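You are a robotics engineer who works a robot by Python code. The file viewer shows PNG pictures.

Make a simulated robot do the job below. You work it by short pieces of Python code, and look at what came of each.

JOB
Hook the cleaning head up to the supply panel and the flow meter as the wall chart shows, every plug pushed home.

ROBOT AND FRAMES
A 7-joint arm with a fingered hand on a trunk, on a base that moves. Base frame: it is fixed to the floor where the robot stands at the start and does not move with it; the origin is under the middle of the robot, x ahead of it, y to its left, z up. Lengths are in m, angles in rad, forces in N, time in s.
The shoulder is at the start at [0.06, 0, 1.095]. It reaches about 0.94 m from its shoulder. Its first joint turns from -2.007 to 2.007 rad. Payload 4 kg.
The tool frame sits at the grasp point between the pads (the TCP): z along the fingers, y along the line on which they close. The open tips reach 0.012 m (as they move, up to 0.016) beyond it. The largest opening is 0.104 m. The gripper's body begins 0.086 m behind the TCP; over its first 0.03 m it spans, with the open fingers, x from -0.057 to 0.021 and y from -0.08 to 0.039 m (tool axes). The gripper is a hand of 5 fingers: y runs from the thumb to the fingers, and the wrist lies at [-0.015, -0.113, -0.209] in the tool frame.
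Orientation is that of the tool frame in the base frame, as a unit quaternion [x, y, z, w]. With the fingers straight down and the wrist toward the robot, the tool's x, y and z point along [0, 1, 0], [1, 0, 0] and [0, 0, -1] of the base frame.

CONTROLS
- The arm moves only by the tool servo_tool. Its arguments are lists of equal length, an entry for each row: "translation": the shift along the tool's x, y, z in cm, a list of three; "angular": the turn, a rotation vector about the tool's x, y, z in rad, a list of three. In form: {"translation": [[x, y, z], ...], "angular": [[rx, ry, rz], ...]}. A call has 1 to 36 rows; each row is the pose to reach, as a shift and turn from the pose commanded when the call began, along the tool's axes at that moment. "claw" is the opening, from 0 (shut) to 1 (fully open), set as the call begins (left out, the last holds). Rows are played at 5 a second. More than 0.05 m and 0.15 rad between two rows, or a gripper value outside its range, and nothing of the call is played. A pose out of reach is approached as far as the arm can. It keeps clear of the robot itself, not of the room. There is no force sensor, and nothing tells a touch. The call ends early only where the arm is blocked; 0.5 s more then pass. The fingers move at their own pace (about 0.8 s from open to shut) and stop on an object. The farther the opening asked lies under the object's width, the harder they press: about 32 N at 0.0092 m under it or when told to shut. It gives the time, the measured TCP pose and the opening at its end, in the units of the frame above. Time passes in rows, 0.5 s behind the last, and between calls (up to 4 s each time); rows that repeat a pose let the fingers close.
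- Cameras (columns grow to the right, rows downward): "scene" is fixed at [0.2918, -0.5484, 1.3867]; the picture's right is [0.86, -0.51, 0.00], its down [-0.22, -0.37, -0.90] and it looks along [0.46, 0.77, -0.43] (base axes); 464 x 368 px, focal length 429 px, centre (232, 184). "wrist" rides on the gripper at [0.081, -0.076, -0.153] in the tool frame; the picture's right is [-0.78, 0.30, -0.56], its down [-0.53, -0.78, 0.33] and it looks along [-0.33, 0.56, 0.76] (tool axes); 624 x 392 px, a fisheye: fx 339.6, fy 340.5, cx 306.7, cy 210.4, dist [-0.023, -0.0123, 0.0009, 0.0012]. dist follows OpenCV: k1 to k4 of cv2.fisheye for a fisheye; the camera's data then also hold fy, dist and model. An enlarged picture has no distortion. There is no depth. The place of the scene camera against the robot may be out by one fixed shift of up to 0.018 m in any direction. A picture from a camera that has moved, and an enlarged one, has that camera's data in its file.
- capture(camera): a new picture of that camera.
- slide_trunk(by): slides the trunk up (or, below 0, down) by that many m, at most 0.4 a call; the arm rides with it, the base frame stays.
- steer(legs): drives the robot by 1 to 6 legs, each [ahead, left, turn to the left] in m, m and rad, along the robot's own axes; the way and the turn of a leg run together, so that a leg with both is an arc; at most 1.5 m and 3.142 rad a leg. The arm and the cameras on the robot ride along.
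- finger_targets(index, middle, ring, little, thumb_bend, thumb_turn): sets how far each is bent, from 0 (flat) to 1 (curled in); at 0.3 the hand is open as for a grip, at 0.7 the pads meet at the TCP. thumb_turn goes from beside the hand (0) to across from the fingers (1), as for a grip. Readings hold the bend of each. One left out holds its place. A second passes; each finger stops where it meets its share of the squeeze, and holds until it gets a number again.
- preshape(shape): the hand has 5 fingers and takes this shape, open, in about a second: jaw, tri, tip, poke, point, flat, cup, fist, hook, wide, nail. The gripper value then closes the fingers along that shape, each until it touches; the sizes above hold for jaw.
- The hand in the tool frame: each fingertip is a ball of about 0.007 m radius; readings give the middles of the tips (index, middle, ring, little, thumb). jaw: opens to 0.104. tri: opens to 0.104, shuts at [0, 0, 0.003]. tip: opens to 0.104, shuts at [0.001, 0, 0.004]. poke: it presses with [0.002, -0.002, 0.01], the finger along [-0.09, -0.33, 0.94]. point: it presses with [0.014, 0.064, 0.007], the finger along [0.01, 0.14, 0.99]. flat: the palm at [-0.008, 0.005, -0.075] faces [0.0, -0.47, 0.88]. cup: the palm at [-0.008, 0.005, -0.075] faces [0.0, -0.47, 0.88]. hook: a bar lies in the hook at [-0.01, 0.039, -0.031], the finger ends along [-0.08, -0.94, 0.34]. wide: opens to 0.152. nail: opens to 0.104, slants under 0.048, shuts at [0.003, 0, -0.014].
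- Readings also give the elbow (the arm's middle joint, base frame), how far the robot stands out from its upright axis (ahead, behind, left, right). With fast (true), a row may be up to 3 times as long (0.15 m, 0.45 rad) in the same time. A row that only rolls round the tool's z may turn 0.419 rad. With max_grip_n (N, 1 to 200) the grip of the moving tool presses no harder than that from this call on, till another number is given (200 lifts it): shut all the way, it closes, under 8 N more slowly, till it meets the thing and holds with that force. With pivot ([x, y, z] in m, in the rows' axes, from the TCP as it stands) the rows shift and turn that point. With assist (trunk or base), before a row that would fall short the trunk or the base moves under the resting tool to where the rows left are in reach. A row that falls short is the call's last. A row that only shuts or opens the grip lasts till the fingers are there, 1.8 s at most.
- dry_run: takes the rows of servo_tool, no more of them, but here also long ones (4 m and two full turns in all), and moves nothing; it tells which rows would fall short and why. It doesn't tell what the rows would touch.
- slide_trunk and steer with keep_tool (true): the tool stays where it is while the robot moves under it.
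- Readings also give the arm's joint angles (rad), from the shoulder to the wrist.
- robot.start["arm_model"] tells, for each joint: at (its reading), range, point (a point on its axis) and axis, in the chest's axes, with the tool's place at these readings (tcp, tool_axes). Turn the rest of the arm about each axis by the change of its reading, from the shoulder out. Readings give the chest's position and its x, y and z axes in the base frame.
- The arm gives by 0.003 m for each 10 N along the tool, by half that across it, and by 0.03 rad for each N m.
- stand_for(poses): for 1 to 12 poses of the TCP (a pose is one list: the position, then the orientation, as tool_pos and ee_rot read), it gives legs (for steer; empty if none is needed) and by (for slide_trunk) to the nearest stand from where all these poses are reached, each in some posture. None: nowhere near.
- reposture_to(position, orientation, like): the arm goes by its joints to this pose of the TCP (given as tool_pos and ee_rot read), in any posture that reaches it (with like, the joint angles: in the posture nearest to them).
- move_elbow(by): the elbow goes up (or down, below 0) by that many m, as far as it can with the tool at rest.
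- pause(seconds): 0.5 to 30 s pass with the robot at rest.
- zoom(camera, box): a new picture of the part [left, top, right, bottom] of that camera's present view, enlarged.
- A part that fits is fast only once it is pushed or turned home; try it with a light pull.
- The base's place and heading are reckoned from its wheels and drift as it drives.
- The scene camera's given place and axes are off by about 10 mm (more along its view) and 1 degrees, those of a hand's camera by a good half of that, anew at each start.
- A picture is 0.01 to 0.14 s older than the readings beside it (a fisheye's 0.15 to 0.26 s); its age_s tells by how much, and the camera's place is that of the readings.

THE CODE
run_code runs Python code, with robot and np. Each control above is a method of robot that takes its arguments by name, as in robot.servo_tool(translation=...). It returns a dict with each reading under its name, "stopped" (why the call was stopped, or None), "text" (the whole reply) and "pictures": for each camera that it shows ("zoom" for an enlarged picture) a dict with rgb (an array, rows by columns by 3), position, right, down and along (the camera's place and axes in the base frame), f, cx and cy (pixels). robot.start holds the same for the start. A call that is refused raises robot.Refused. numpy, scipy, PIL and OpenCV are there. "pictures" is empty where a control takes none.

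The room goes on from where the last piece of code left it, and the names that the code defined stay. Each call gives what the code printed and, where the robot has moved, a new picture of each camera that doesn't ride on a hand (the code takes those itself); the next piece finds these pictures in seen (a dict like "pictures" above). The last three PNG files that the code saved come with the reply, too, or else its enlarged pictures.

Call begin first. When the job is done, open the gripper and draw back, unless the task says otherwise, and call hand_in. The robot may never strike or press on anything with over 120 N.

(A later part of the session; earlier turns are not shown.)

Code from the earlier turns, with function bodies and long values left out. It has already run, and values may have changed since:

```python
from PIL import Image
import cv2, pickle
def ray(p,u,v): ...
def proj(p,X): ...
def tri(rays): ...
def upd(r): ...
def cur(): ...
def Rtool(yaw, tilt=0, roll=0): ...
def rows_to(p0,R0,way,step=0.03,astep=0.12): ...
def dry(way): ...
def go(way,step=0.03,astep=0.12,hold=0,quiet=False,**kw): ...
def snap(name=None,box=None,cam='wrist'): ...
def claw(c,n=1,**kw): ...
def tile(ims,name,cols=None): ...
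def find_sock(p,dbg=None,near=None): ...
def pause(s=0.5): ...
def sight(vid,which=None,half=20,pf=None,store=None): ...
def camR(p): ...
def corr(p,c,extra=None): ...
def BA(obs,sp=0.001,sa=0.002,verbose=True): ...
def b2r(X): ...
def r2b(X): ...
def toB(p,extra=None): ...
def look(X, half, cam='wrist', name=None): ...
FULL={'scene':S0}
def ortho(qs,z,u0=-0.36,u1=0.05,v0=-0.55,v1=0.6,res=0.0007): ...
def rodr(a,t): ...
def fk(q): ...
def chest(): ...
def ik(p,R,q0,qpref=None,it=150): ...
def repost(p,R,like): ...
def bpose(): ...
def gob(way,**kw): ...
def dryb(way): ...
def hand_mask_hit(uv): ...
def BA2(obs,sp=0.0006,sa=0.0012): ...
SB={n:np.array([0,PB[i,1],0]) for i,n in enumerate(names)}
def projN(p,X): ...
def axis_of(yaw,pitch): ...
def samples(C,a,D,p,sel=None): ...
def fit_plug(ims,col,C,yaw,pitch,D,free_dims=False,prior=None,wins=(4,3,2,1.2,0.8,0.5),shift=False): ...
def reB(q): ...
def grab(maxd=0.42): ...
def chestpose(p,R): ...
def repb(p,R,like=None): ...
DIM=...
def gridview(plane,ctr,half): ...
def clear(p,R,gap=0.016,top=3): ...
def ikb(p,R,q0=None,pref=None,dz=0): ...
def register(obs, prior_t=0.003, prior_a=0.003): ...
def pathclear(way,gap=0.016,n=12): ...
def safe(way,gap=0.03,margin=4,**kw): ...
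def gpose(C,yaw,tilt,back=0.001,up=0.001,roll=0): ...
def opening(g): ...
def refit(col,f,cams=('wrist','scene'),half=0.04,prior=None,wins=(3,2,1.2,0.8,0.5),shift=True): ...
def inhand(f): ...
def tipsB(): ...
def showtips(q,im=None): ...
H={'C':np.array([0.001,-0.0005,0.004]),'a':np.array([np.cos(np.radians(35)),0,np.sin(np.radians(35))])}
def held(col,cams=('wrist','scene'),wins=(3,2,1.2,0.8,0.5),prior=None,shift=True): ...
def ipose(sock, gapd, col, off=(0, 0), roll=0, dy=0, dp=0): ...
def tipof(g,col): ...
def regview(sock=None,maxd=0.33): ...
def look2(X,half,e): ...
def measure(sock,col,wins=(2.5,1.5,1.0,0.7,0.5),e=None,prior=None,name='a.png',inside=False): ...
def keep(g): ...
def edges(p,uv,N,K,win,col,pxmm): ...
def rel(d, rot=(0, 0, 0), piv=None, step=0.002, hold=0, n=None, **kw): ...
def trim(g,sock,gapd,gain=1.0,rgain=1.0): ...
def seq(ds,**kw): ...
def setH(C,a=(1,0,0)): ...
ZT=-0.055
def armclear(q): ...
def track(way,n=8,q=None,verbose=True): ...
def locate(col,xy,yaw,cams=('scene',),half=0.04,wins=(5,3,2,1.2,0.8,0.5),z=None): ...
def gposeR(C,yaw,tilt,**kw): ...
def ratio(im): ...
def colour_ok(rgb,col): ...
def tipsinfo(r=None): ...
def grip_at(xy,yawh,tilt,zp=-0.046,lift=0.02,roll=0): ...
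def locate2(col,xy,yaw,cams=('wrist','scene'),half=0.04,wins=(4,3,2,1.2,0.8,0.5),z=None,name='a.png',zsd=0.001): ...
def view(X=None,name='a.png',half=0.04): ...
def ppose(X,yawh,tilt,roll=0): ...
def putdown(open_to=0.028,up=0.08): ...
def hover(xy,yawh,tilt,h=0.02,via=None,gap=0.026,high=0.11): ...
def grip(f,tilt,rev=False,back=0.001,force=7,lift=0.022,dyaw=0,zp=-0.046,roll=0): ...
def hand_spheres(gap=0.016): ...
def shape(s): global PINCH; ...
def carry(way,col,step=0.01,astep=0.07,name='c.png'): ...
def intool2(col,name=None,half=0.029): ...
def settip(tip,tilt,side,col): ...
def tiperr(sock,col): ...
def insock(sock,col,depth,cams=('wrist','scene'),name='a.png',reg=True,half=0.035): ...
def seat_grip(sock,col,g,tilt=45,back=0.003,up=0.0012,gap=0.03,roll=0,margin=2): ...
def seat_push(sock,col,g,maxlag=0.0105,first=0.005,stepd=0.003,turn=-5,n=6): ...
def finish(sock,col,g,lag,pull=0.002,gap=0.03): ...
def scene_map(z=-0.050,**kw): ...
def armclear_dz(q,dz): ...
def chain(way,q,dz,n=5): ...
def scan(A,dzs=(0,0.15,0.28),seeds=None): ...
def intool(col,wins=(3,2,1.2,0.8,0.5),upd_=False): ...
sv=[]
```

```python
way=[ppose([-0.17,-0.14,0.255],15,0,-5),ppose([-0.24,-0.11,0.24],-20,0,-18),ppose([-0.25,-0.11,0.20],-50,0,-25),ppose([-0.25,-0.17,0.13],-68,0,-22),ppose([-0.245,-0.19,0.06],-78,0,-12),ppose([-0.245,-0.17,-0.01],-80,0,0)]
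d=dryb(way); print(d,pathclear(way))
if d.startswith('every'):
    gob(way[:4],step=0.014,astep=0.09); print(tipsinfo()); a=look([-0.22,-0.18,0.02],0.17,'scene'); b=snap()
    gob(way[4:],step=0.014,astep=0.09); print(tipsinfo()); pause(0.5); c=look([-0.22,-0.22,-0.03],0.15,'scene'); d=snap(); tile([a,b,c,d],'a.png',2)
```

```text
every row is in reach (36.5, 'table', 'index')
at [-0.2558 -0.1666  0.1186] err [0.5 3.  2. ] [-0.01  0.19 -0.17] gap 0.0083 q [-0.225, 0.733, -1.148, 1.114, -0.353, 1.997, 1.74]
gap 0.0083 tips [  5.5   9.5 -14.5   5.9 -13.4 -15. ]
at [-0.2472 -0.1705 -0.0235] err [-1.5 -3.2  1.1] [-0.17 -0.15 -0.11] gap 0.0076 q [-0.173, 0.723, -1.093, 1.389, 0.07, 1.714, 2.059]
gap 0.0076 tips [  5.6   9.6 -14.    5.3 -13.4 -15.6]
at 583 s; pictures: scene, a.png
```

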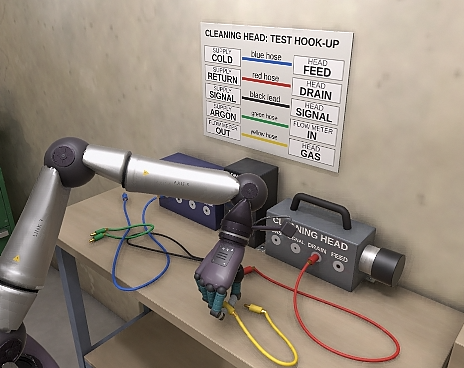

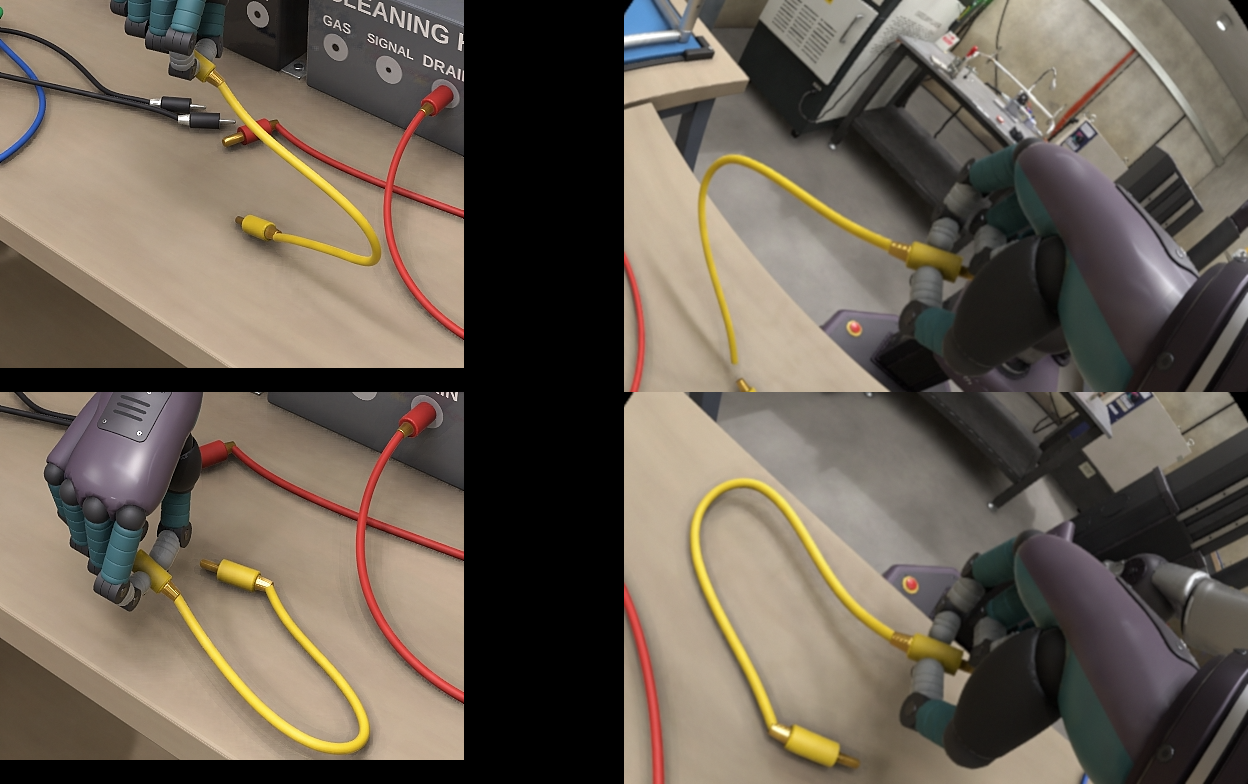

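```python
safe([ppose([-0.24,-0.135,-0.02],-82,0),ppose([-0.24,-0.13,-0.039],-82,0)],step=0.008,margin=2)
claw(opening(0.026),4,max_grip_n=200); rel([0,0,0.07],step=0.012)
safe([ppose([-0.2,-0.05,0.1],-40,5),ppose([-0.15,0.1,0.15],0,15),(np.array([-0.10,0.33,0.18]),Rtool(30,20))],step=0.025)
Image.fromarray(scene_map()).save('b.png')
```

```text
at [-0.2395 -0.1277 -0.0531] err [ 1.2 -0.5  0.5] [ 0.18  0.15 -0.11] gap 0.0077 q [-0.269, 0.737, -1.08, 1.47, 0.122, 1.696, 2.169]
moved [-0.5  0.3 69.8] asked [ 0.  0. 70.] rot [0. 0. 0.] gap 0.0261 [  2.3  19.8 -14.1   2.2 -21.1 -15. ]
at [-0.1014  0.3304  0.1766] err [-1.4  0.4 -3.4] [-0.14  0.02  0.42] gap 0.0261 q [-1.215, 0.356, -0.768, 1.138, -0.401, 1.417, 1.672]
at 594 s; pictures: scene, b.png
```

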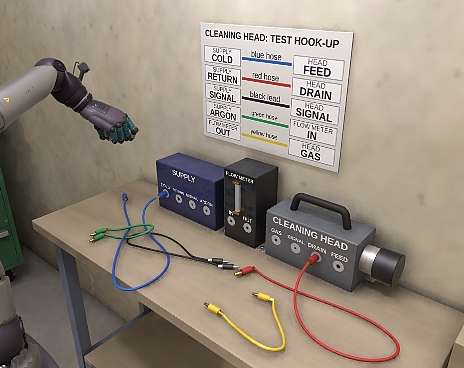

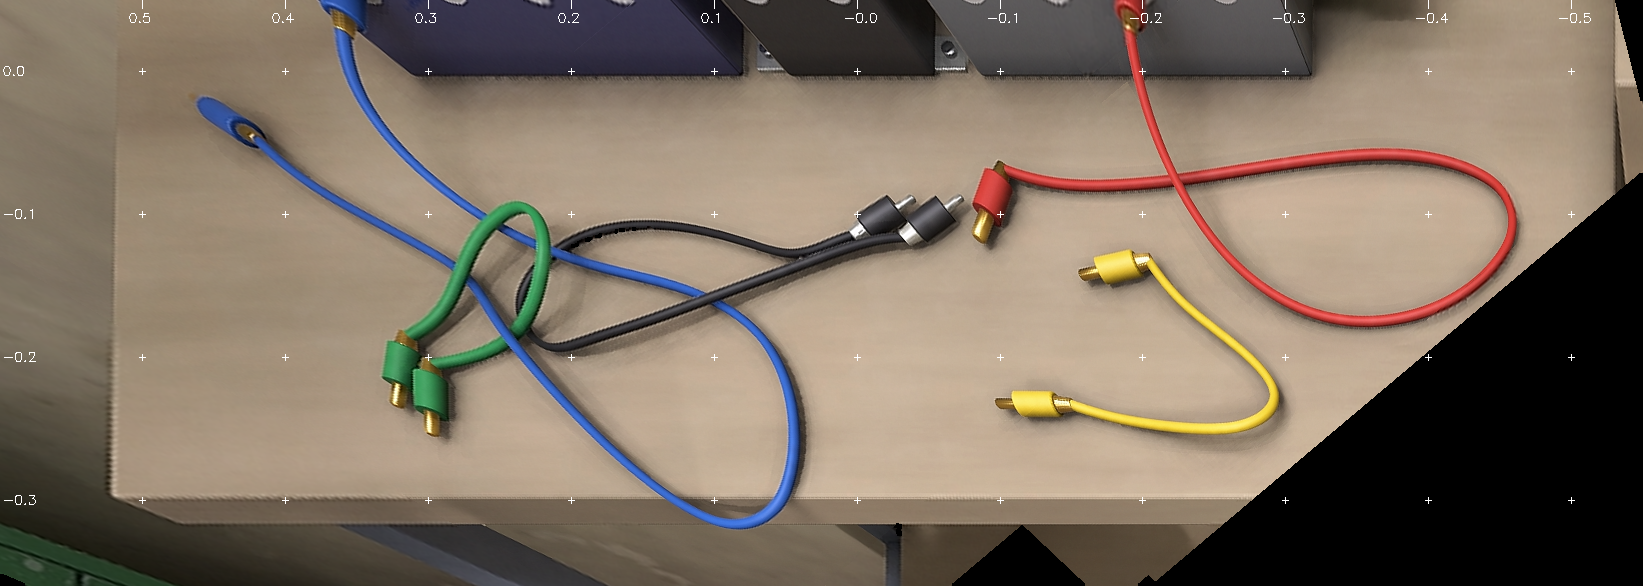

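```python
shape('tip'); claw(opening(0.022),2)
k2=locate2('k',[-0.104,-0.055],315,cams=('scene',),name=None); k1=locate2('k',[-0.103,-0.016],305,cams=('scene',),name=None)
yh=np.degrees(k2['yaw'])-180
A=ppose(np.r_[k2['C'][:2],0.12],yh,-10); QK=np.array([0.28,0.25,-0.27,1.7,0.81,0.82,-1.8]); q,e,m=ikb(*A,QK,QK); print(q,e)
safe((np.array([-0.14,0.1,0.18]),Rtool(60,5)),step=0.025)
repb(*A,like=q)
hover(k2['C'][:2],yh,-10,gap=0.022)
f=locate2('k',k2['C'][:2],np.degrees(k2['yaw']),cams=('wrist',),half=0.05)
```

```text
plug [-0.1059 -0.0536 -0.0476] [305.9   0.1] [31] [0. 0.]
plug [-0.1049 -0.0193 -0.0476] [302.4   0.2] [41] [-0.  0.]
[ 0.2405  0.2072 -0.317   1.3537  0.6302  1.2217 -1.3349] 0.00010320480015872771
at [-0.1402  0.0987  0.1827] err [-0.2 -1.3  2.7] [ 0.11 -0.09 -0.11] gap 0.0231 q [-1.117, -0.108, -0.923, 1.464, -0.454, 1.199, 0.771]
repost None [0.7166, 0.1666, 0.9567] [0.248, 0.209, -0.311, 1.346, 0.628, 1.23, -1.33]
at [-0.1047 -0.0544 -0.0232] err [ 1.1 -0.7 -0.8] [-0.16 -0.05 -0.13] gap 0.0231 q [0.284, 0.284, -0.257, 1.682, 0.78, 0.895, -1.62]
plug [-0.1058 -0.0531 -0.0476] [306.9  -0. ] [37] [ 0. -0.]
at 606 s; pictures: scene, a.png
```

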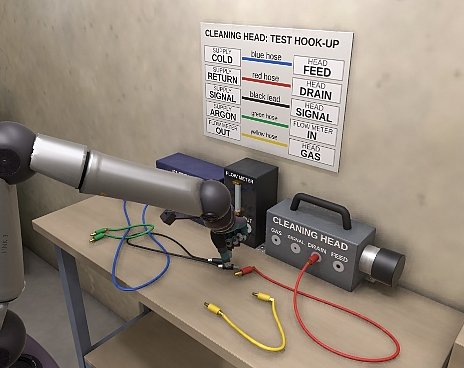

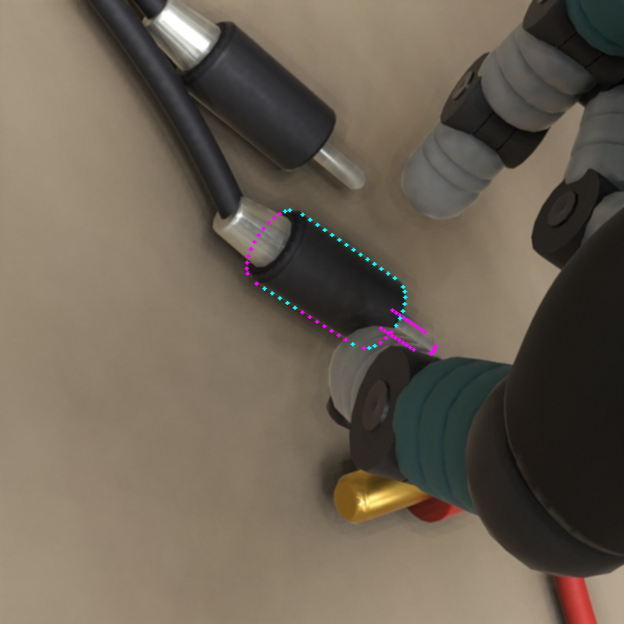

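```python
grip(f,10,rev=True,back=-0.0085,force=6,lift=0.012)
g=intool('k')
safe([ppose([-0.14,-0.055,-0.036],135,-10),ppose([-0.185,-0.04,-0.036],150,-10)],step=0.01,astep=0.08); g=intool('k')
putdown(0.026,0.08)
safe([(np.array([-0.16,0.12,0.12]),Rtool(120,-10)),(np.array([-0.10,0.33,0.17]),Rtool(80,-5))],step=0.025)
Image.fromarray(scene_map()).save('b.png')
```

```text
at [-0.0991 -0.0583 -0.0342] err [1.5 1.7 0.2] [-0.06  0.06  0.08] gap 0.0231 q [0.3, 0.316, -0.248, 1.67, 0.801, 0.899, -1.662]
moved [-1.8 -1.2 -6.5] asked [-0.9 -1.  -9.1] rot [0. 0. 0.] gap 0.0232 [  0.   18.    3.9   0.3 -18.7   2.5]
closed gap 0.0082 tips [  1.   13.5   4.    0.  -11.1   2.2] [-0.1006 -0.0578 -0.0402]
moved [ 0.  -3.2 10.5] asked [ 0.  0. 12.] rot [0. 0. 0.] gap 0.0093 [  0.3  13.2   3.8   0.  -11.1   2.2]
lifted gap 0.0113 tips [  0.3  13.2   3.8   0.4 -11.3   3.1]
  intool [ 8.4  1.8 10.1] tilt 172.8 side 3.3 [37] gap 0.0113 tips [  0.3  13.2   3.8   0.4 -11.3   3.1]
at [-0.1867 -0.0401 -0.0343] err [-1.9  0.  -1.9] [0.24 0.23 0.02] gap 0.0128 q [0.426, 0.215, -0.222, 1.799, 0.78, 1.185, -2.075]
  intool [6.5 1.6 6. ] tilt 177.2 side -2.9 [29] gap 0.0128 tips [  0.3  13.2   3.8   1.5 -10.8   2.6]
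moved [ 0.6 -0.7 -5.4] asked [ 0.   0.  -5.6] rot [0. 0. 0.] gap 0.0128 [  0.3  13.2   3.8   1.5 -10.8   2.6]
moved [ 1.1  0.4 80.6] asked [ 0.  0. 80.] rot [-0.  -0.1 -0.1] gap 0.0266 [  1.2  19.5   3.9   0.2 -20.1   1.6]
at [-0.1006  0.3316  0.1705] err [-0.6  1.6  0.5] [-0.07 -0.11  0.36] gap 0.0266 q [-0.278, 0.318, 0.492, 1.093, -0.695, 1.401, 0.85]
at 624 s; pictures: scene, b.png
```

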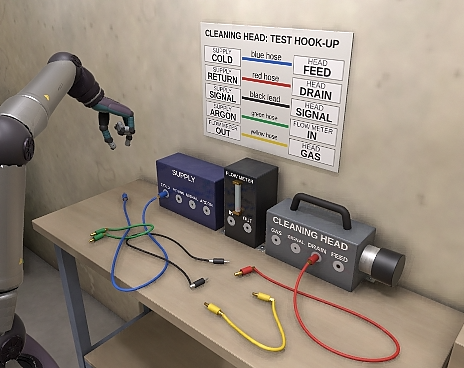

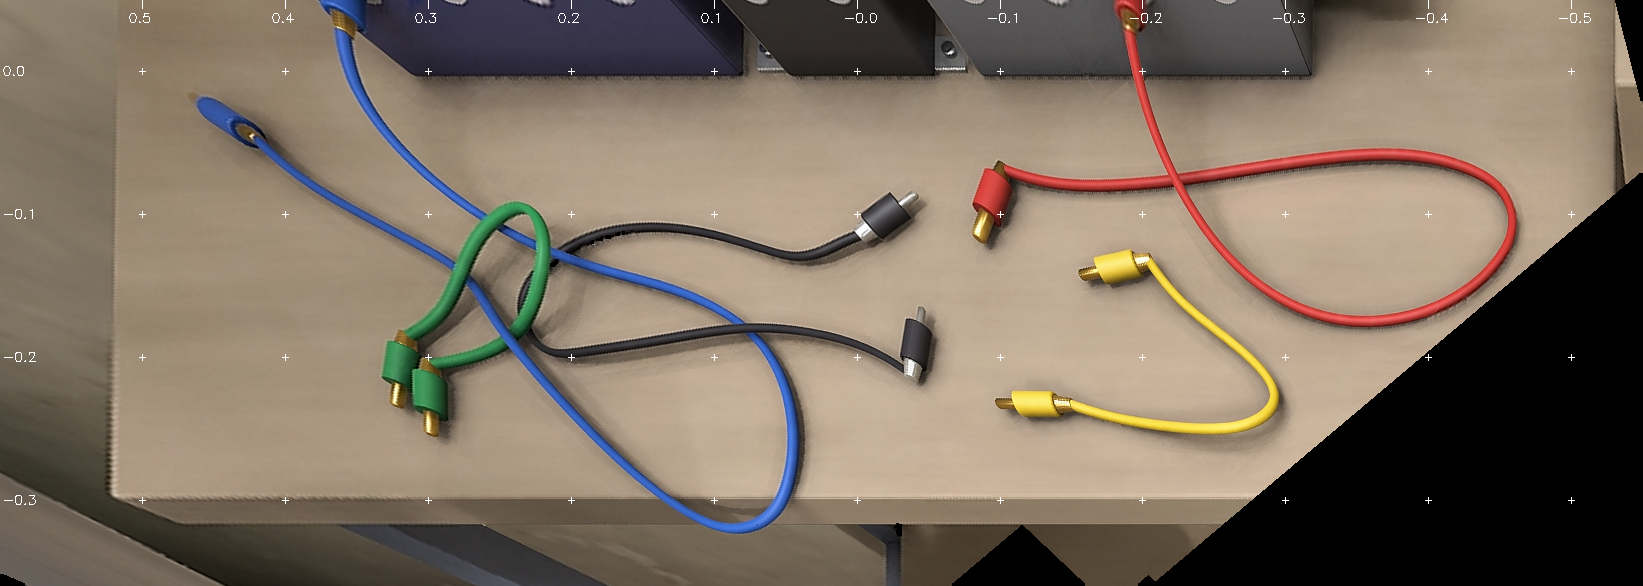

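```python
shape('nail'); claw(opening(0.024),2)
k2=locate2('k',[-0.188,-0.042],-10,cams=('scene',),name=None)
A=ppose(np.r_[k2['C'][:2],0.12],-20,20); QM=np.array([-0.6,0.55,-1.0,1.65,0.0,0.9,1.8]); q,e,m=ikb(*A,QM,QM); print(q,e)
safe((np.array([-0.14,0.1,0.18]),Rtool(30,15)),step=0.025)
repb(*A,like=q)
hover(k2['C'][:2],-20,20,gap=0.024,h=0.03)
f=locate2('k',k2['C'][:2],np.degrees(k2['yaw']),cams=('wrist',),half=0.06,name=None)
def footprint(q,xy,yawh,tilt,gap=0.024,z=-0.047,roll=0):
    p,R=ppose(np.r_[xy,z],yawh,tilt,roll); S,Nn=hand_spheres(gap); X=S[:,:3]@R.T+p; im=q['rgb'].copy()
    for x,r in zip(X,S[:,3]):
        h=x[2]-r-ZT
        if h<0.016:
            y=np.r_[x[:2],ZT+0.005]; uv=proj(q,y); cv2.circle(im,(int(uv[0]),int(uv[1])),int(r*q['f']/((y-q['position'])@q['along'])),(255,0,0) if h<0.007 else (0,255,255),1)
    return im
tile([f['ov'][0],footprint(f['ims'][0],f['C'][:2],-20,20)],'a.png')
```

```text
plug [-0.1936 -0.0432 -0.0476] [-9.  -0.1] [31] [ 0. -0.]
[-1.3258  0.5262 -1.8328  1.6813 -0.1114  1.2115  1.613 ] 0.0001993017553568482
at [-0.1413  0.102   0.1762] err [-1.3  2.  -3.8] [-0.04  0.01  0.21] gap 0.0242 q [0.019, -0.059, 0.211, 1.501, -0.538, 1.274, 1.37]
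repost None [0.6324, 0.149, 0.9394] [-1.312, 0.546, -1.847, 1.677, -0.086, 1.213, 1.583]
at [-0.1899 -0.044  -0.0278] err [1.6 0.3 2.9] [ 0.33 -0.41  0.09] gap 0.0242 q [-1.194, 0.665, -1.627, 1.96, 0.026, 0.883, 1.693]
plug [-0.1939 -0.0434 -0.0476] [-9.2  0. ] [30] [ 0. -0.]
at 636 s; pictures: scene, a.png
```

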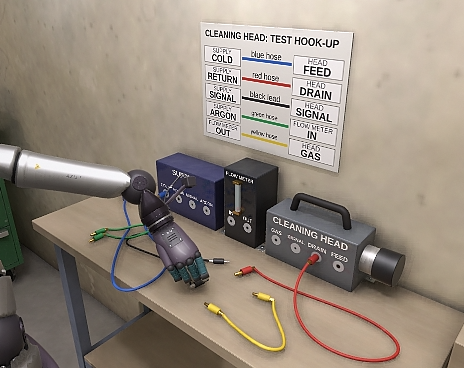

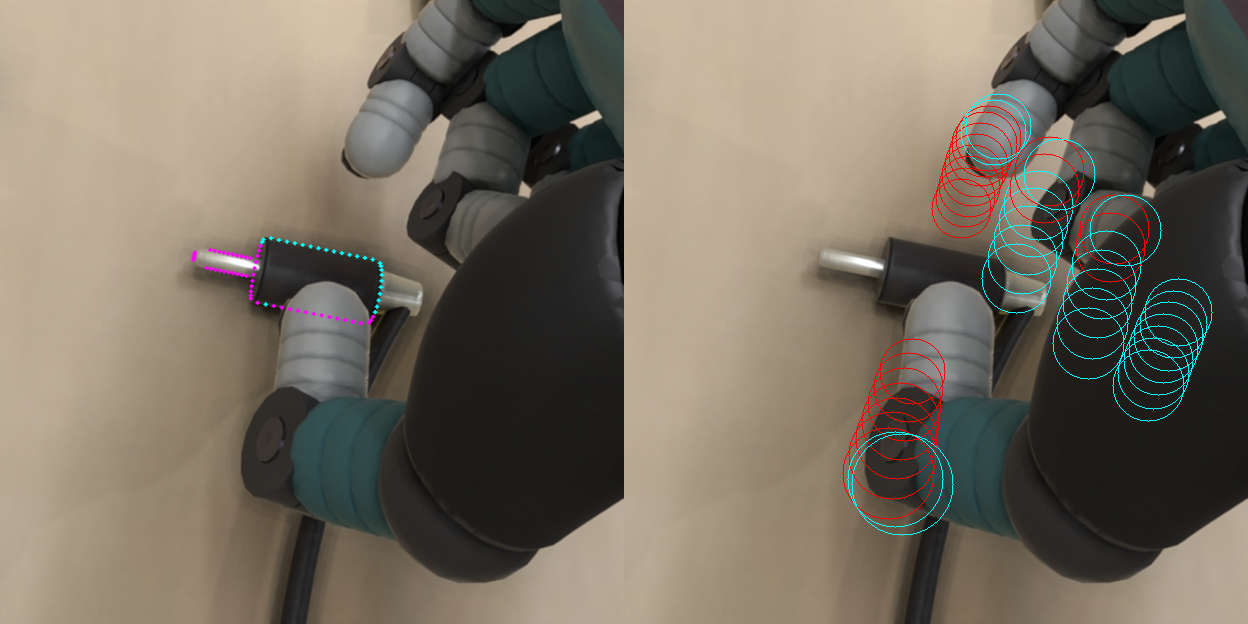

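```python
grip(f,18,back=0.001,force=8,lift=0.02,zp=-0.047,dyaw=-10)
g=intool('k',upd_=True); claw(0,4,max_grip_n=12); pause(0.5); g=intool('k',upd_=True); view()
```

```text
at [-0.1927 -0.0445 -0.0559] err [ 0.5 -0.3 -2.1] [-0.04 -0.19 -0.38] gap 0.0242 q [-1.143, 0.691, -1.553, 1.988, 0.045, 0.845, 1.691]
moved [-0.3  0.7 -5.1] asked [-0.2  0.3 -7.9] rot [ 0.1 -0.1  0.1] gap 0.0247 [  3.3  18.9 -14.7   2.2 -19.4 -16. ]
closed gap 0.0111 tips [  4.5  10.1 -15.2   3.5 -13.1 -16. ] [-0.1942 -0.0436 -0.0616]
moved [ 0.4  1.2 17.2] asked [ 0.  0. 20.] rot [-0.1  0.2  0.2] gap 0.0092 [  2.8   9.8 -13.3   2.9 -13.9 -15.3]
lifted gap 0.0092 tips [  2.8   9.8 -13.3   2.9 -13.9 -15.3]
  intool [ 4.3  0.9 -9.5] tilt 15.3 side -13.5 [28] gap 0.0092 tips [  2.8   9.8 -13.3   2.9 -13.9 -15.3]
  intool [ 4.   1.  -9.3] tilt 14.8 side -13.3 [26] gap 0.0091 tips [  2.8   9.8 -13.3   2.9 -13.9 -15.3]
at 644 s; pictures: scene, a.png
```

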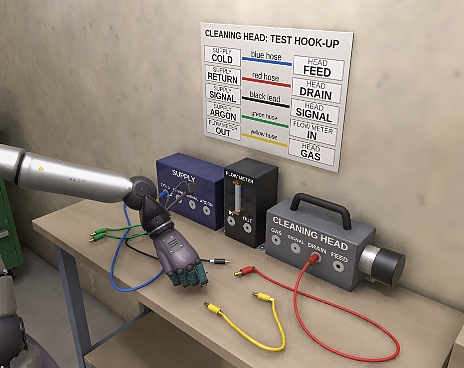

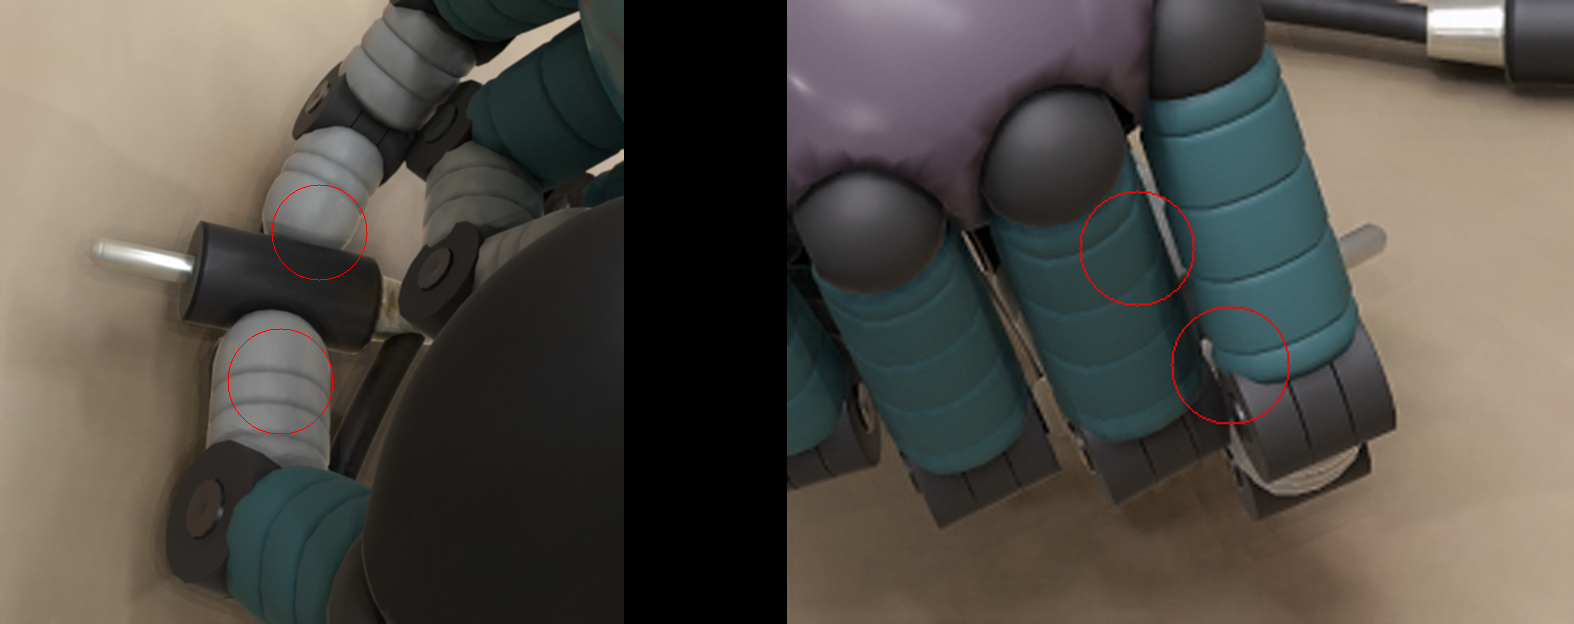

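```python
P1=ipose('hsig',0.04,'k'); print(clear(*ipose('hsig',-0.009,'k'),0.016,5))
carry([ppose([-0.17,-0.08,0.005],-17,16),ppose([-0.115,-0.14,0.012],-15,15),P1],'k')
e=regview(); p,R=bpose(); T=p+R@(H['C']+H['a']*0.02)
qa=look2(T,0.025,e); qb=look(T,0.03,'scene'); tile([qa['rgb'],cv2.resize(qb['rgb'],(787,624),interpolation=cv2.INTER_CUBIC)],'a.png')
```

```text
[(5.3, 'head', 'thumb'), (16.6, 'head', 'index'), (17.6, 'fm', 'wrist'), (29.5, 'fm', 'cam'), (29.7, 'head', 'mid')]
  intool [ 2.5  0.5 -9.9] tilt 14.3 side -12.9 [30] gap 0.0091 tips [  2.8   9.8 -13.3   2.9 -13.9 -15.3]
  intool [ 1.3  0.9 -8. ] tilt 26.4 side -10.8 [32] gap 0.0090 tips [  2.8   9.8 -13.3   2.9 -13.9 -15.3]
  intool [  2.    1.5 -10.1] tilt 16.4 side -9.7 [27] gap 0.0090 tips [  2.8   9.8 -13.3   2.9 -13.9 -15.3]
q [-0.421, 0.747, -1.169, 1.415, 0.134, 0.948, 1.361]
reg ['gas', 'hsig', 'feed'] [-0.35  0.94  0.1  -0.13 -0.    0.95] 0.05
at 651 s; pictures: scene, c.png, a.png
```

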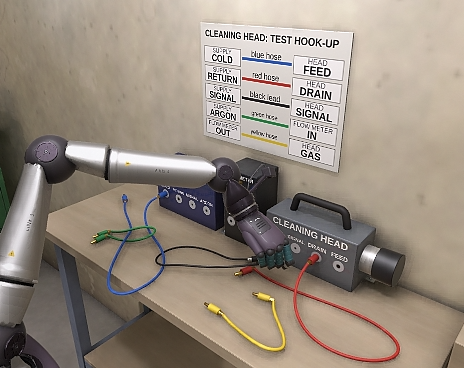

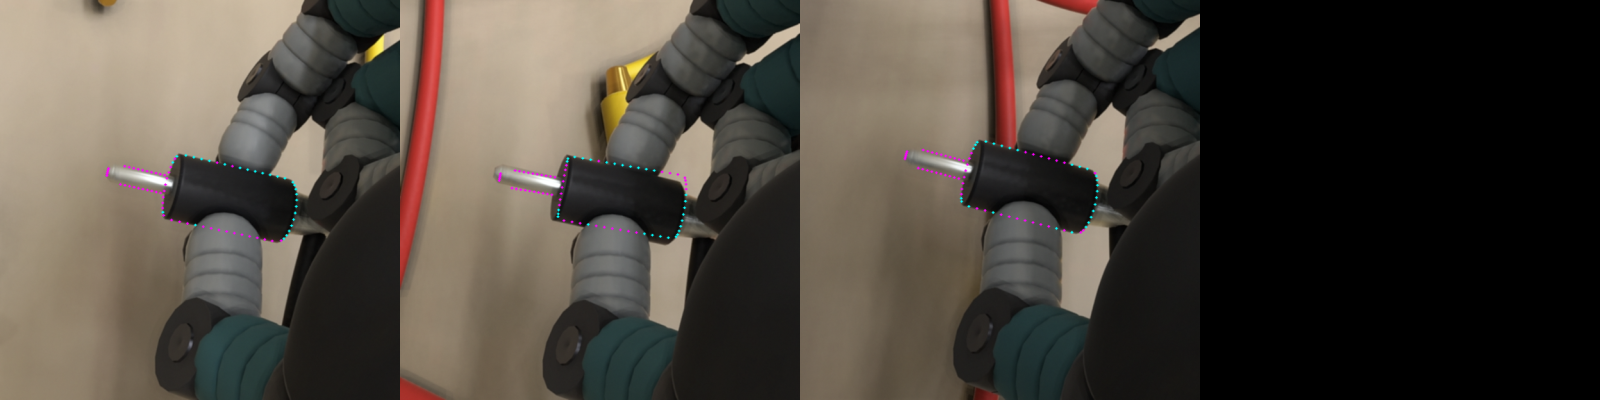

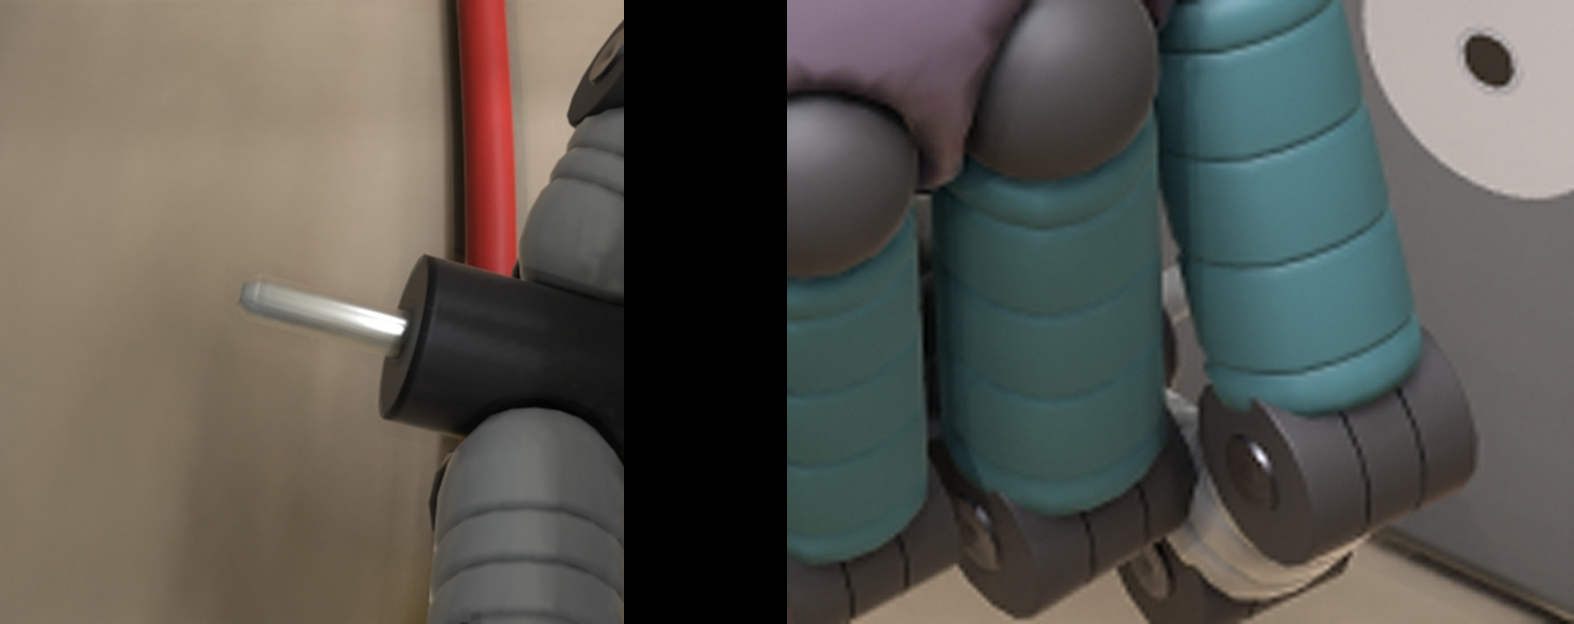

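```python
safe(ppose([-0.105,-0.15,0.005],-33,16),step=0.008,astep=0.05,gap=0.016); pause(0.6)
e=regview(); p,R=bpose(); T=p+R@(H['C']+H['a']*0.018)
qa=look2(T,0.027,e); qb=look(T,0.03,'scene'); tile([qa['rgb'],cv2.resize(qb['rgb'],(928,736),interpolation=cv2.INTER_CUBIC)],'a.png')
```

```text
at [-0.105  -0.1501 -0.0096] err [-0.9  0.9  0.2] [0.1  0.21 0.14] gap 0.009 q [-0.515, 0.813, -1.292, 1.424, 0.134, 1.159, 1.646]
reg ['gas', 'hsig', 'feed'] [-1.02  0.25  0.41 -0.77  0.19 -0.92] 0.07
at 654 s; pictures: scene, a.png
```

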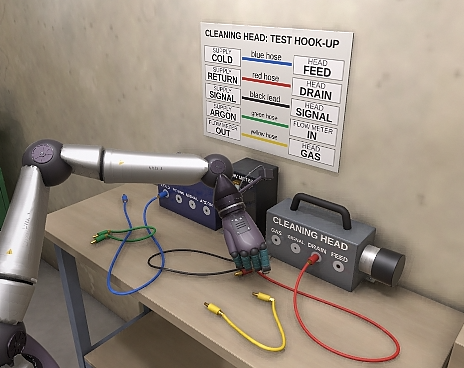

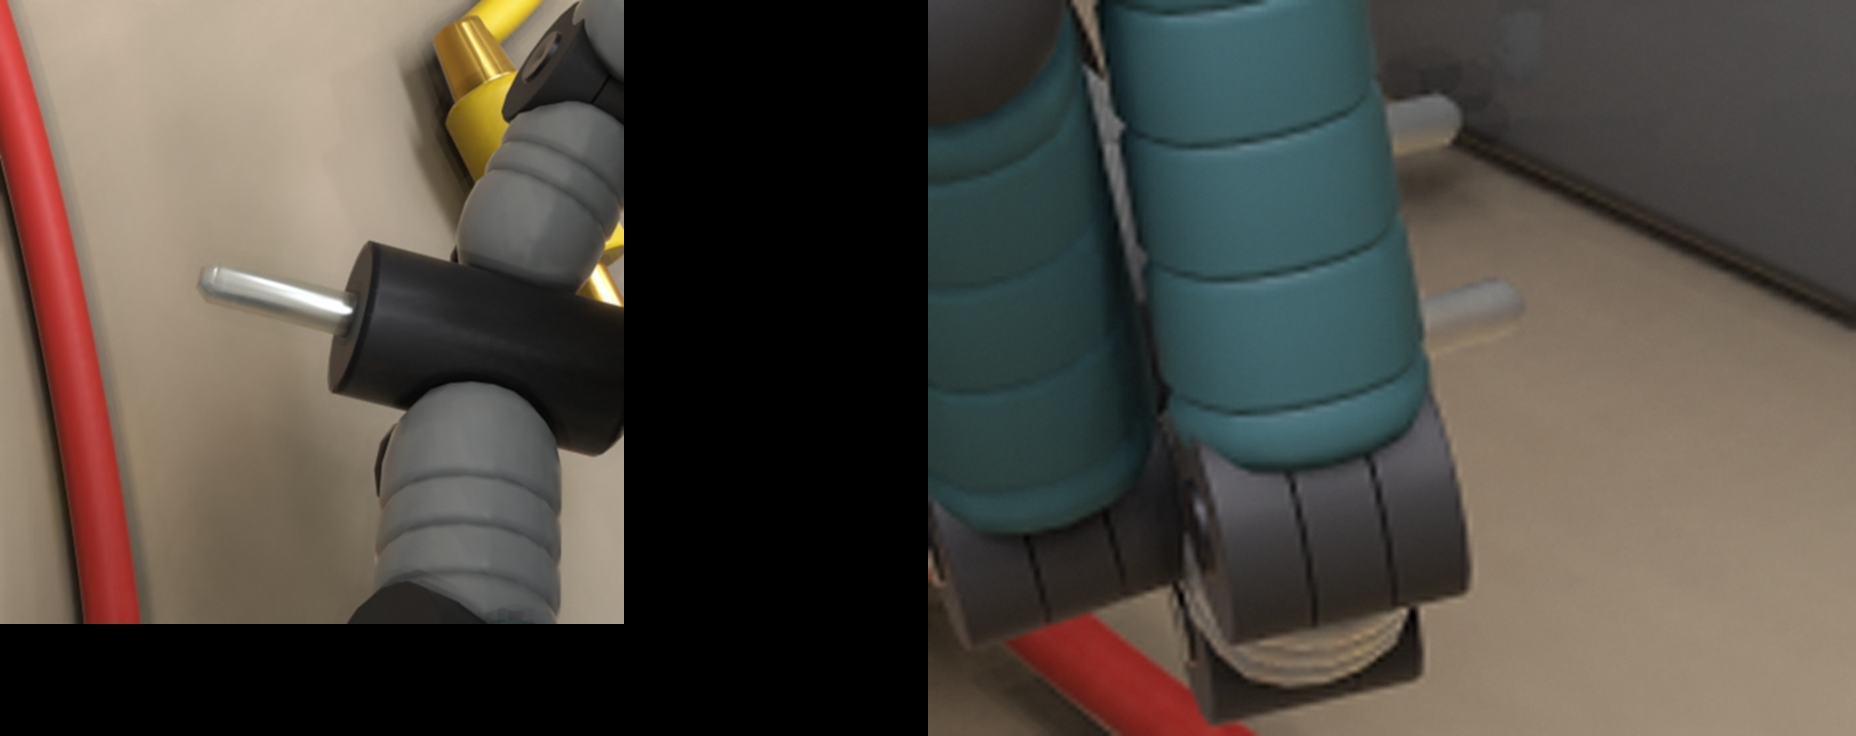

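```python
def line3d(qa,a0,a1,qb,b0,b1):
    X,err=tri([ray(qa,*a0),ray(qb,*b0)])
    na=np.cross(ray(qa,*a0)[1],ray(qa,*a1)[1]); nb=np.cross(ray(qb,*b0)[1],ray(qb,*b1)[1]); d=np.cross(na,nb); d/=np.linalg.norm(d)
    if d@(bpose()[1]@H['a'])<0: d=-d
    return X,d,err
X,d,err=line3d(qa,(203,280),(545,362),qb,((1516-928)/2,301/2),((1425-928)/2,324.5/2)); p,R=bpose()
print(X,d,err); print('tool',R.T@(X-p)*1000,R.T@d)
qa['nopin']=False
a=R@H['a']
g=fit_plug([qa,qb],'k',X-d*0.0267,np.arctan2(d[1],d[0]),np.arcsin(d[2]),DIM['k'],prior=[0.0006]*3+[0.05,0.05],wins=(0.8,0.6,0.5,0.4)); c,a=inhand(g)
print(c*1000,np.degrees(np.arctan2(a[2],a[0])),np.degrees(np.arcsin(a[1])),(c+a*0.0267)*1000,g['n'])
tile([g['ov'][0],cv2.resize(g['ov'][1],(928,736),interpolation=cv2.INTER_CUBIC)],'a.png')
```

```text
[-0.0792 -0.1609  0.0018] [ 0.9186 -0.3913 -0.0546] [np.float64(0.0001411714449560197), np.float64(0.0001411714449559723)]
tool [29.5345 -5.021  -3.5229] [ 0.9318 -0.1713  0.32  ]
[  4.6466  -0.2868 -11.4541] 18.424304838292702 -10.198016051798206 [29.5778 -5.014  -3.1488] [39, 24]
at 654 s; pictures: a.png
```

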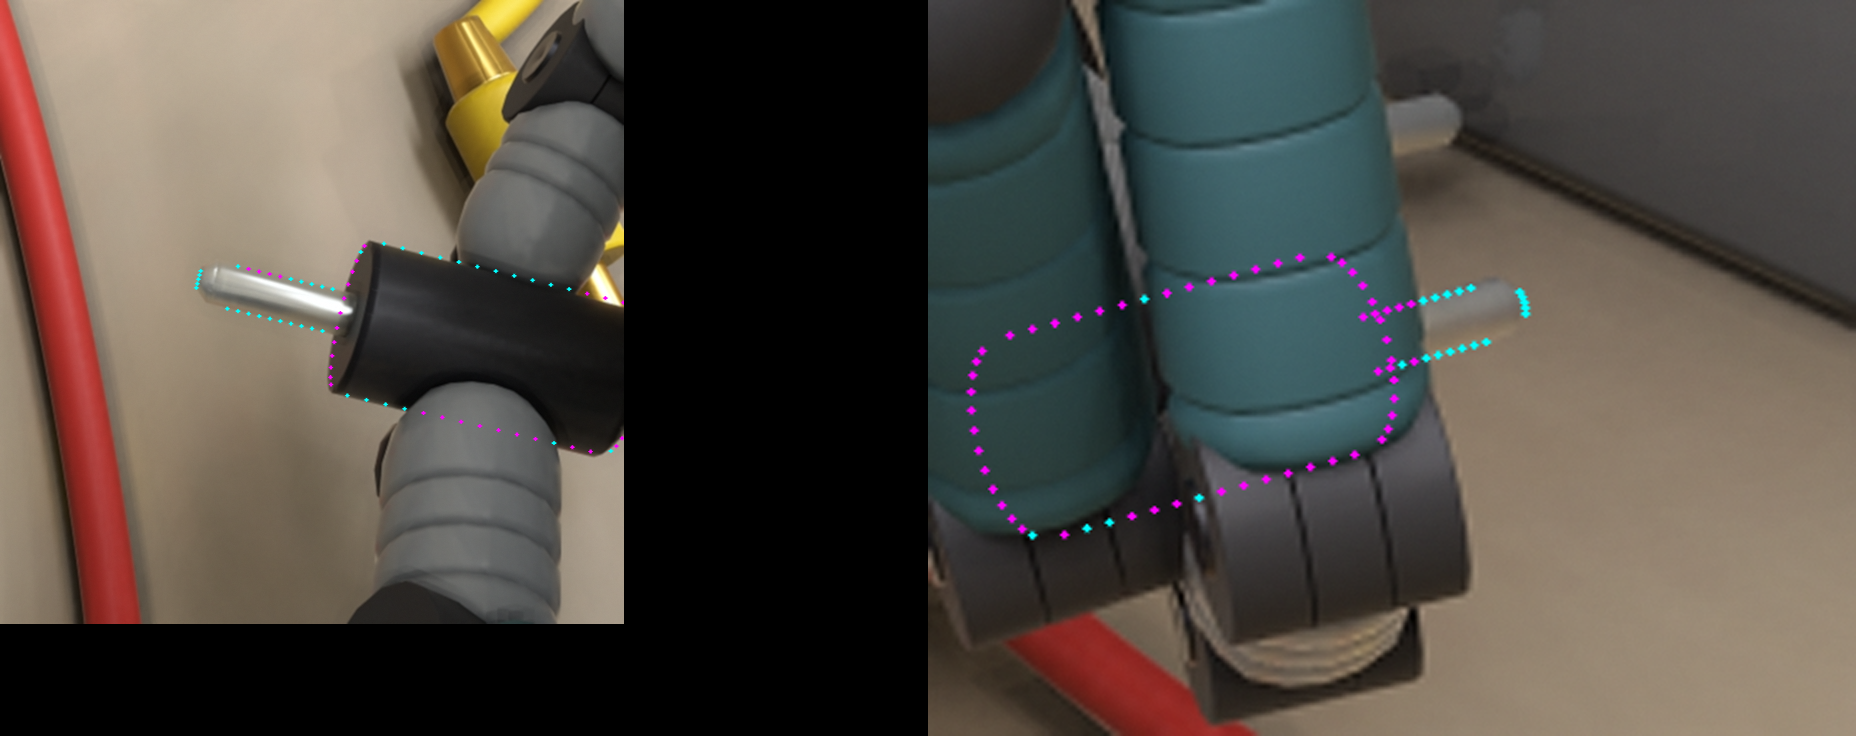

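```python
def keep_e(g,e):
    # take the registered view's pose error out of the in-hand pose
    w=FULL['wrist']; q0=toB(w); q1=toB(w,e); M=camR(q0)@camR(q1).T; p,R=bpose()
    H['C']=R.T@(q0['position']+M@(g['C']-q1['position'])-p); H['a']=R.T@M@g['a']
    print('H',np.round(H['C']*1000,1),round(np.degrees(np.arctan2(H['a'][2],H['a'][0])),1),round(np.degrees(np.arcsin(H['a'][1])),1))
keep_e(g,e); H0=dict(H)
def track_tip(sock,col,reg=True,name='a.png'):
    # wrist only: pin and body seen in the picture, depth along the sight line kept from H
    e=regview() if reg else np.zeros(6)
    if not reg: FULL['wrist']=snap()
    w=FULL['wrist']; q0=toB(w); q1=toB(w,e); M=camR(q1)@camR(q0).T; p,R=bpose()
    C=q1['position']+M@(p+R@H['C']-q0['position']); a=M@R@H['a']; hl=DIM[col][1]/2+DIM[col][3]
    q=look2(C+0.009*a,0.031,e)
    g=fit_plug([q],col,C,np.arctan2(a[1],a[0]),np.arcsin(a[2]),DIM[col],prior=[0.001]*3+[0.04,0.02],wins=(1.5,1.0,0.7,0.5))
    O=q['position']; T0=C+a*hl; T=tipof(g,col); T=O+(T-O)/np.linalg.norm(T-O)*np.linalg.norm(T0-O); C1=O+(g['C']-O)/np.linalg.norm(g['C']-O)*np.linalg.norm(C-O)
    a1=(T-C1)/np.linalg.norm(T-C1); t=T-SB[sock]
    print('tip-socket',np.round(t*1000,1),'shift in hand',np.round((T-T0)*1000,1),'yaw,pitch',np.round(np.degrees([np.arctan2(a1[1],a1[0]),np.arcsin(a1[2])]),1),g['n'])
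    o=g['ov'][0]; uv=proj(q,SB[sock]); cv2.drawMarker(o,(int(uv[0]),int(uv[1])),(255,255,0),0,9)
    if name: Image.fromarray(o).save(name)
    return dict(C=T-a1*hl,a=a1,tip=t,e=e,ov=o)
safe(ipose('hsig',0.03,'k'),step=0.008,astep=0.05,gap=0.016); pause(0.6)
g=track_tip('hsig','k'); keep_e(g,g['e']); tiperr('hsig','k')
```

```text
H [  5.6  -0.4 -10.7] 18.4 -10.3
at [-0.0571 -0.1716 -0.0117] err [ 1.5 -1.4  0.2] [-0.33  0.16  0.2 ] gap 0.009 q [-0.421, 0.717, -1.152, 1.459, 0.141, 0.836, 1.339]
reg ['hsig', 'feed'] [ 0.05 -0.56  0.55 -0.71 -0.19  0.2 ] 0.01
tip-socket [-29.   -0.9   0.3] shift in hand [-0.5  1.  -0.4] yaw,pitch [-0.  -0.2] [32]
H [  4.8  -1.4 -10.6] 18.5 -10.0
  tip by readings [-28.9  -0.3  -0.3] yaw,pitch [-0.1 -0.2]
at 656 s; pictures: scene, a.png
```

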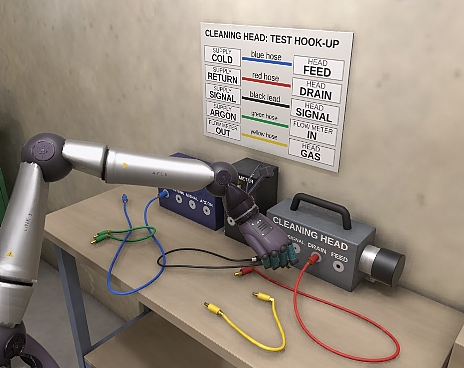

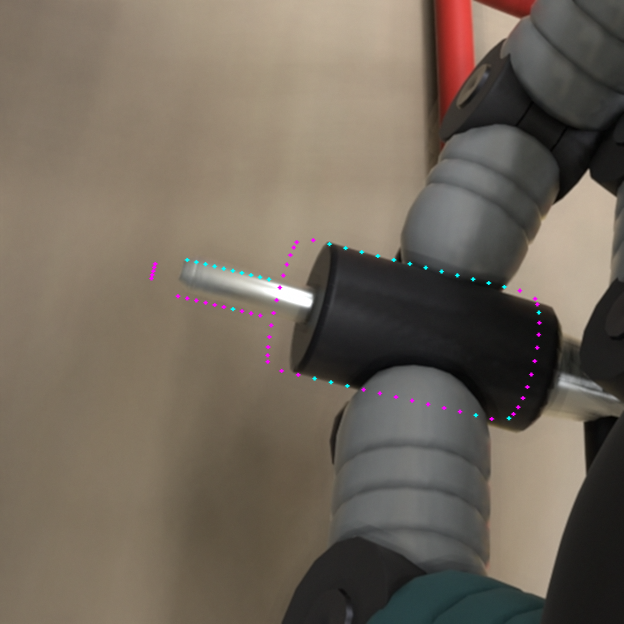

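```python
H.update(H0)
def track_tip(sock,col,reg=True,name='a.png',wins=(4,3,2,1.5,1.0,0.7,0.5),nopin=False):
    e=regview() if reg else np.zeros(6)
    if not reg: FULL['wrist']=snap()
    w=FULL['wrist']; q0=toB(w); q1=toB(w,e); M=camR(q1)@camR(q0).T; p,R=bpose()
    C=q1['position']+M@(p+R@H['C']-q0['position']); a=M@R@H['a']; hl=DIM[col][1]/2+DIM[col][3]
    q=look2(C+0.008*a,0.032,e); q['nopin']=nopin
    g=fit_plug([q],col,C,np.arctan2(a[1],a[0]),np.arcsin(a[2]),DIM[col],prior=[0.002]*3+[0.04,0.015],wins=wins)
    O=q['position']; n=R[:,2]
    def onp(X,X0): return O+(X-O)*((X0-O)@n)/((X-O)@n)
    T0=C+a*hl; T=onp(tipof(g,col),T0); C1=onp(g['C'],C)
    a1=(T-C1)/np.linalg.norm(T-C1); t=T-SB[sock]
    print('tip-socket',np.round(t*1000,1),'shift in hand',np.round(R.T@(T-T0)*1000,1),'yaw,pitch',np.round(np.degrees([np.arctan2(a1[1],a1[0]),np.arcsin(a1[2])]),1),g['n'],tipsinfo())
    o=g['ov'][0]; uv=proj(q,SB[sock]); cv2.drawMarker(o,(int(uv[0]),int(uv[1])),(255,255,0),0,9)
    if name: Image.fromarray(o).save(name)
    return dict(C=T-a1*hl,a=a1,tip=t,e=e,ov=o)
g=track_tip('hsig','k')
```

```text
reg ['hsig', 'feed'] [ 0.05 -0.57  0.52 -0.69 -0.18  0.23] 0.01
tip-socket [-31.8  -1.2  -0.4] shift in hand [-3.6 -0.1  0. ] yaw,pitch [ 0.2 -0.2] [53] gap 0.0090 tips [  2.8   9.8 -13.3   2.9 -13.9 -15.3]
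at 656 s; pictures: a.png
```

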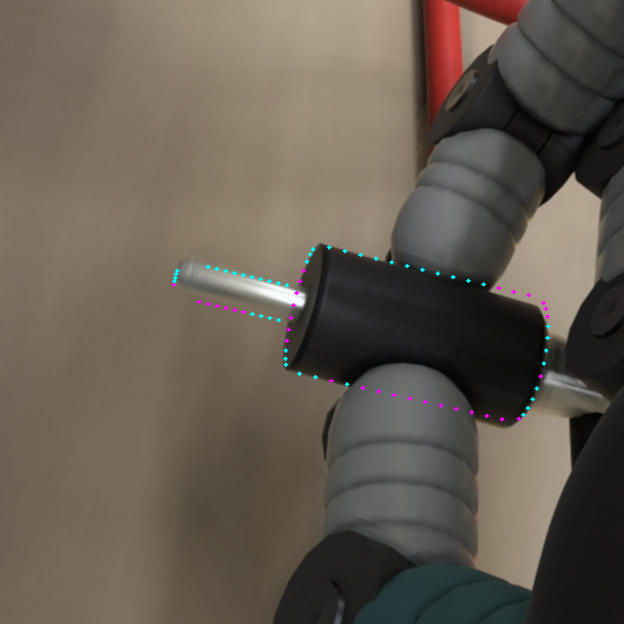

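```python
BX=[250,225,350,325]
def warp_to(q,ref):
    s=ref['f']/q['f']; M=np.array([[s,0,ref['cx']-s*q['cx']],[0,s,ref['cy']-s*q['cy']]]); return cv2.warpAffine(q['rgb'],M,ref['rgb'].shape[1::-1],flags=cv2.INTER_CUBIC)
qn=snap(None,[225,215,345,335]); old=warp_to(qa,qn)
mix=np.dstack([old.mean(2),qn['rgb'].mean(2),qn['rgb'].mean(2)]).astype(np.uint8)
tile([old,qn['rgb'],mix],'a.png')
```

```text
at 656 s; pictures: a.png
```

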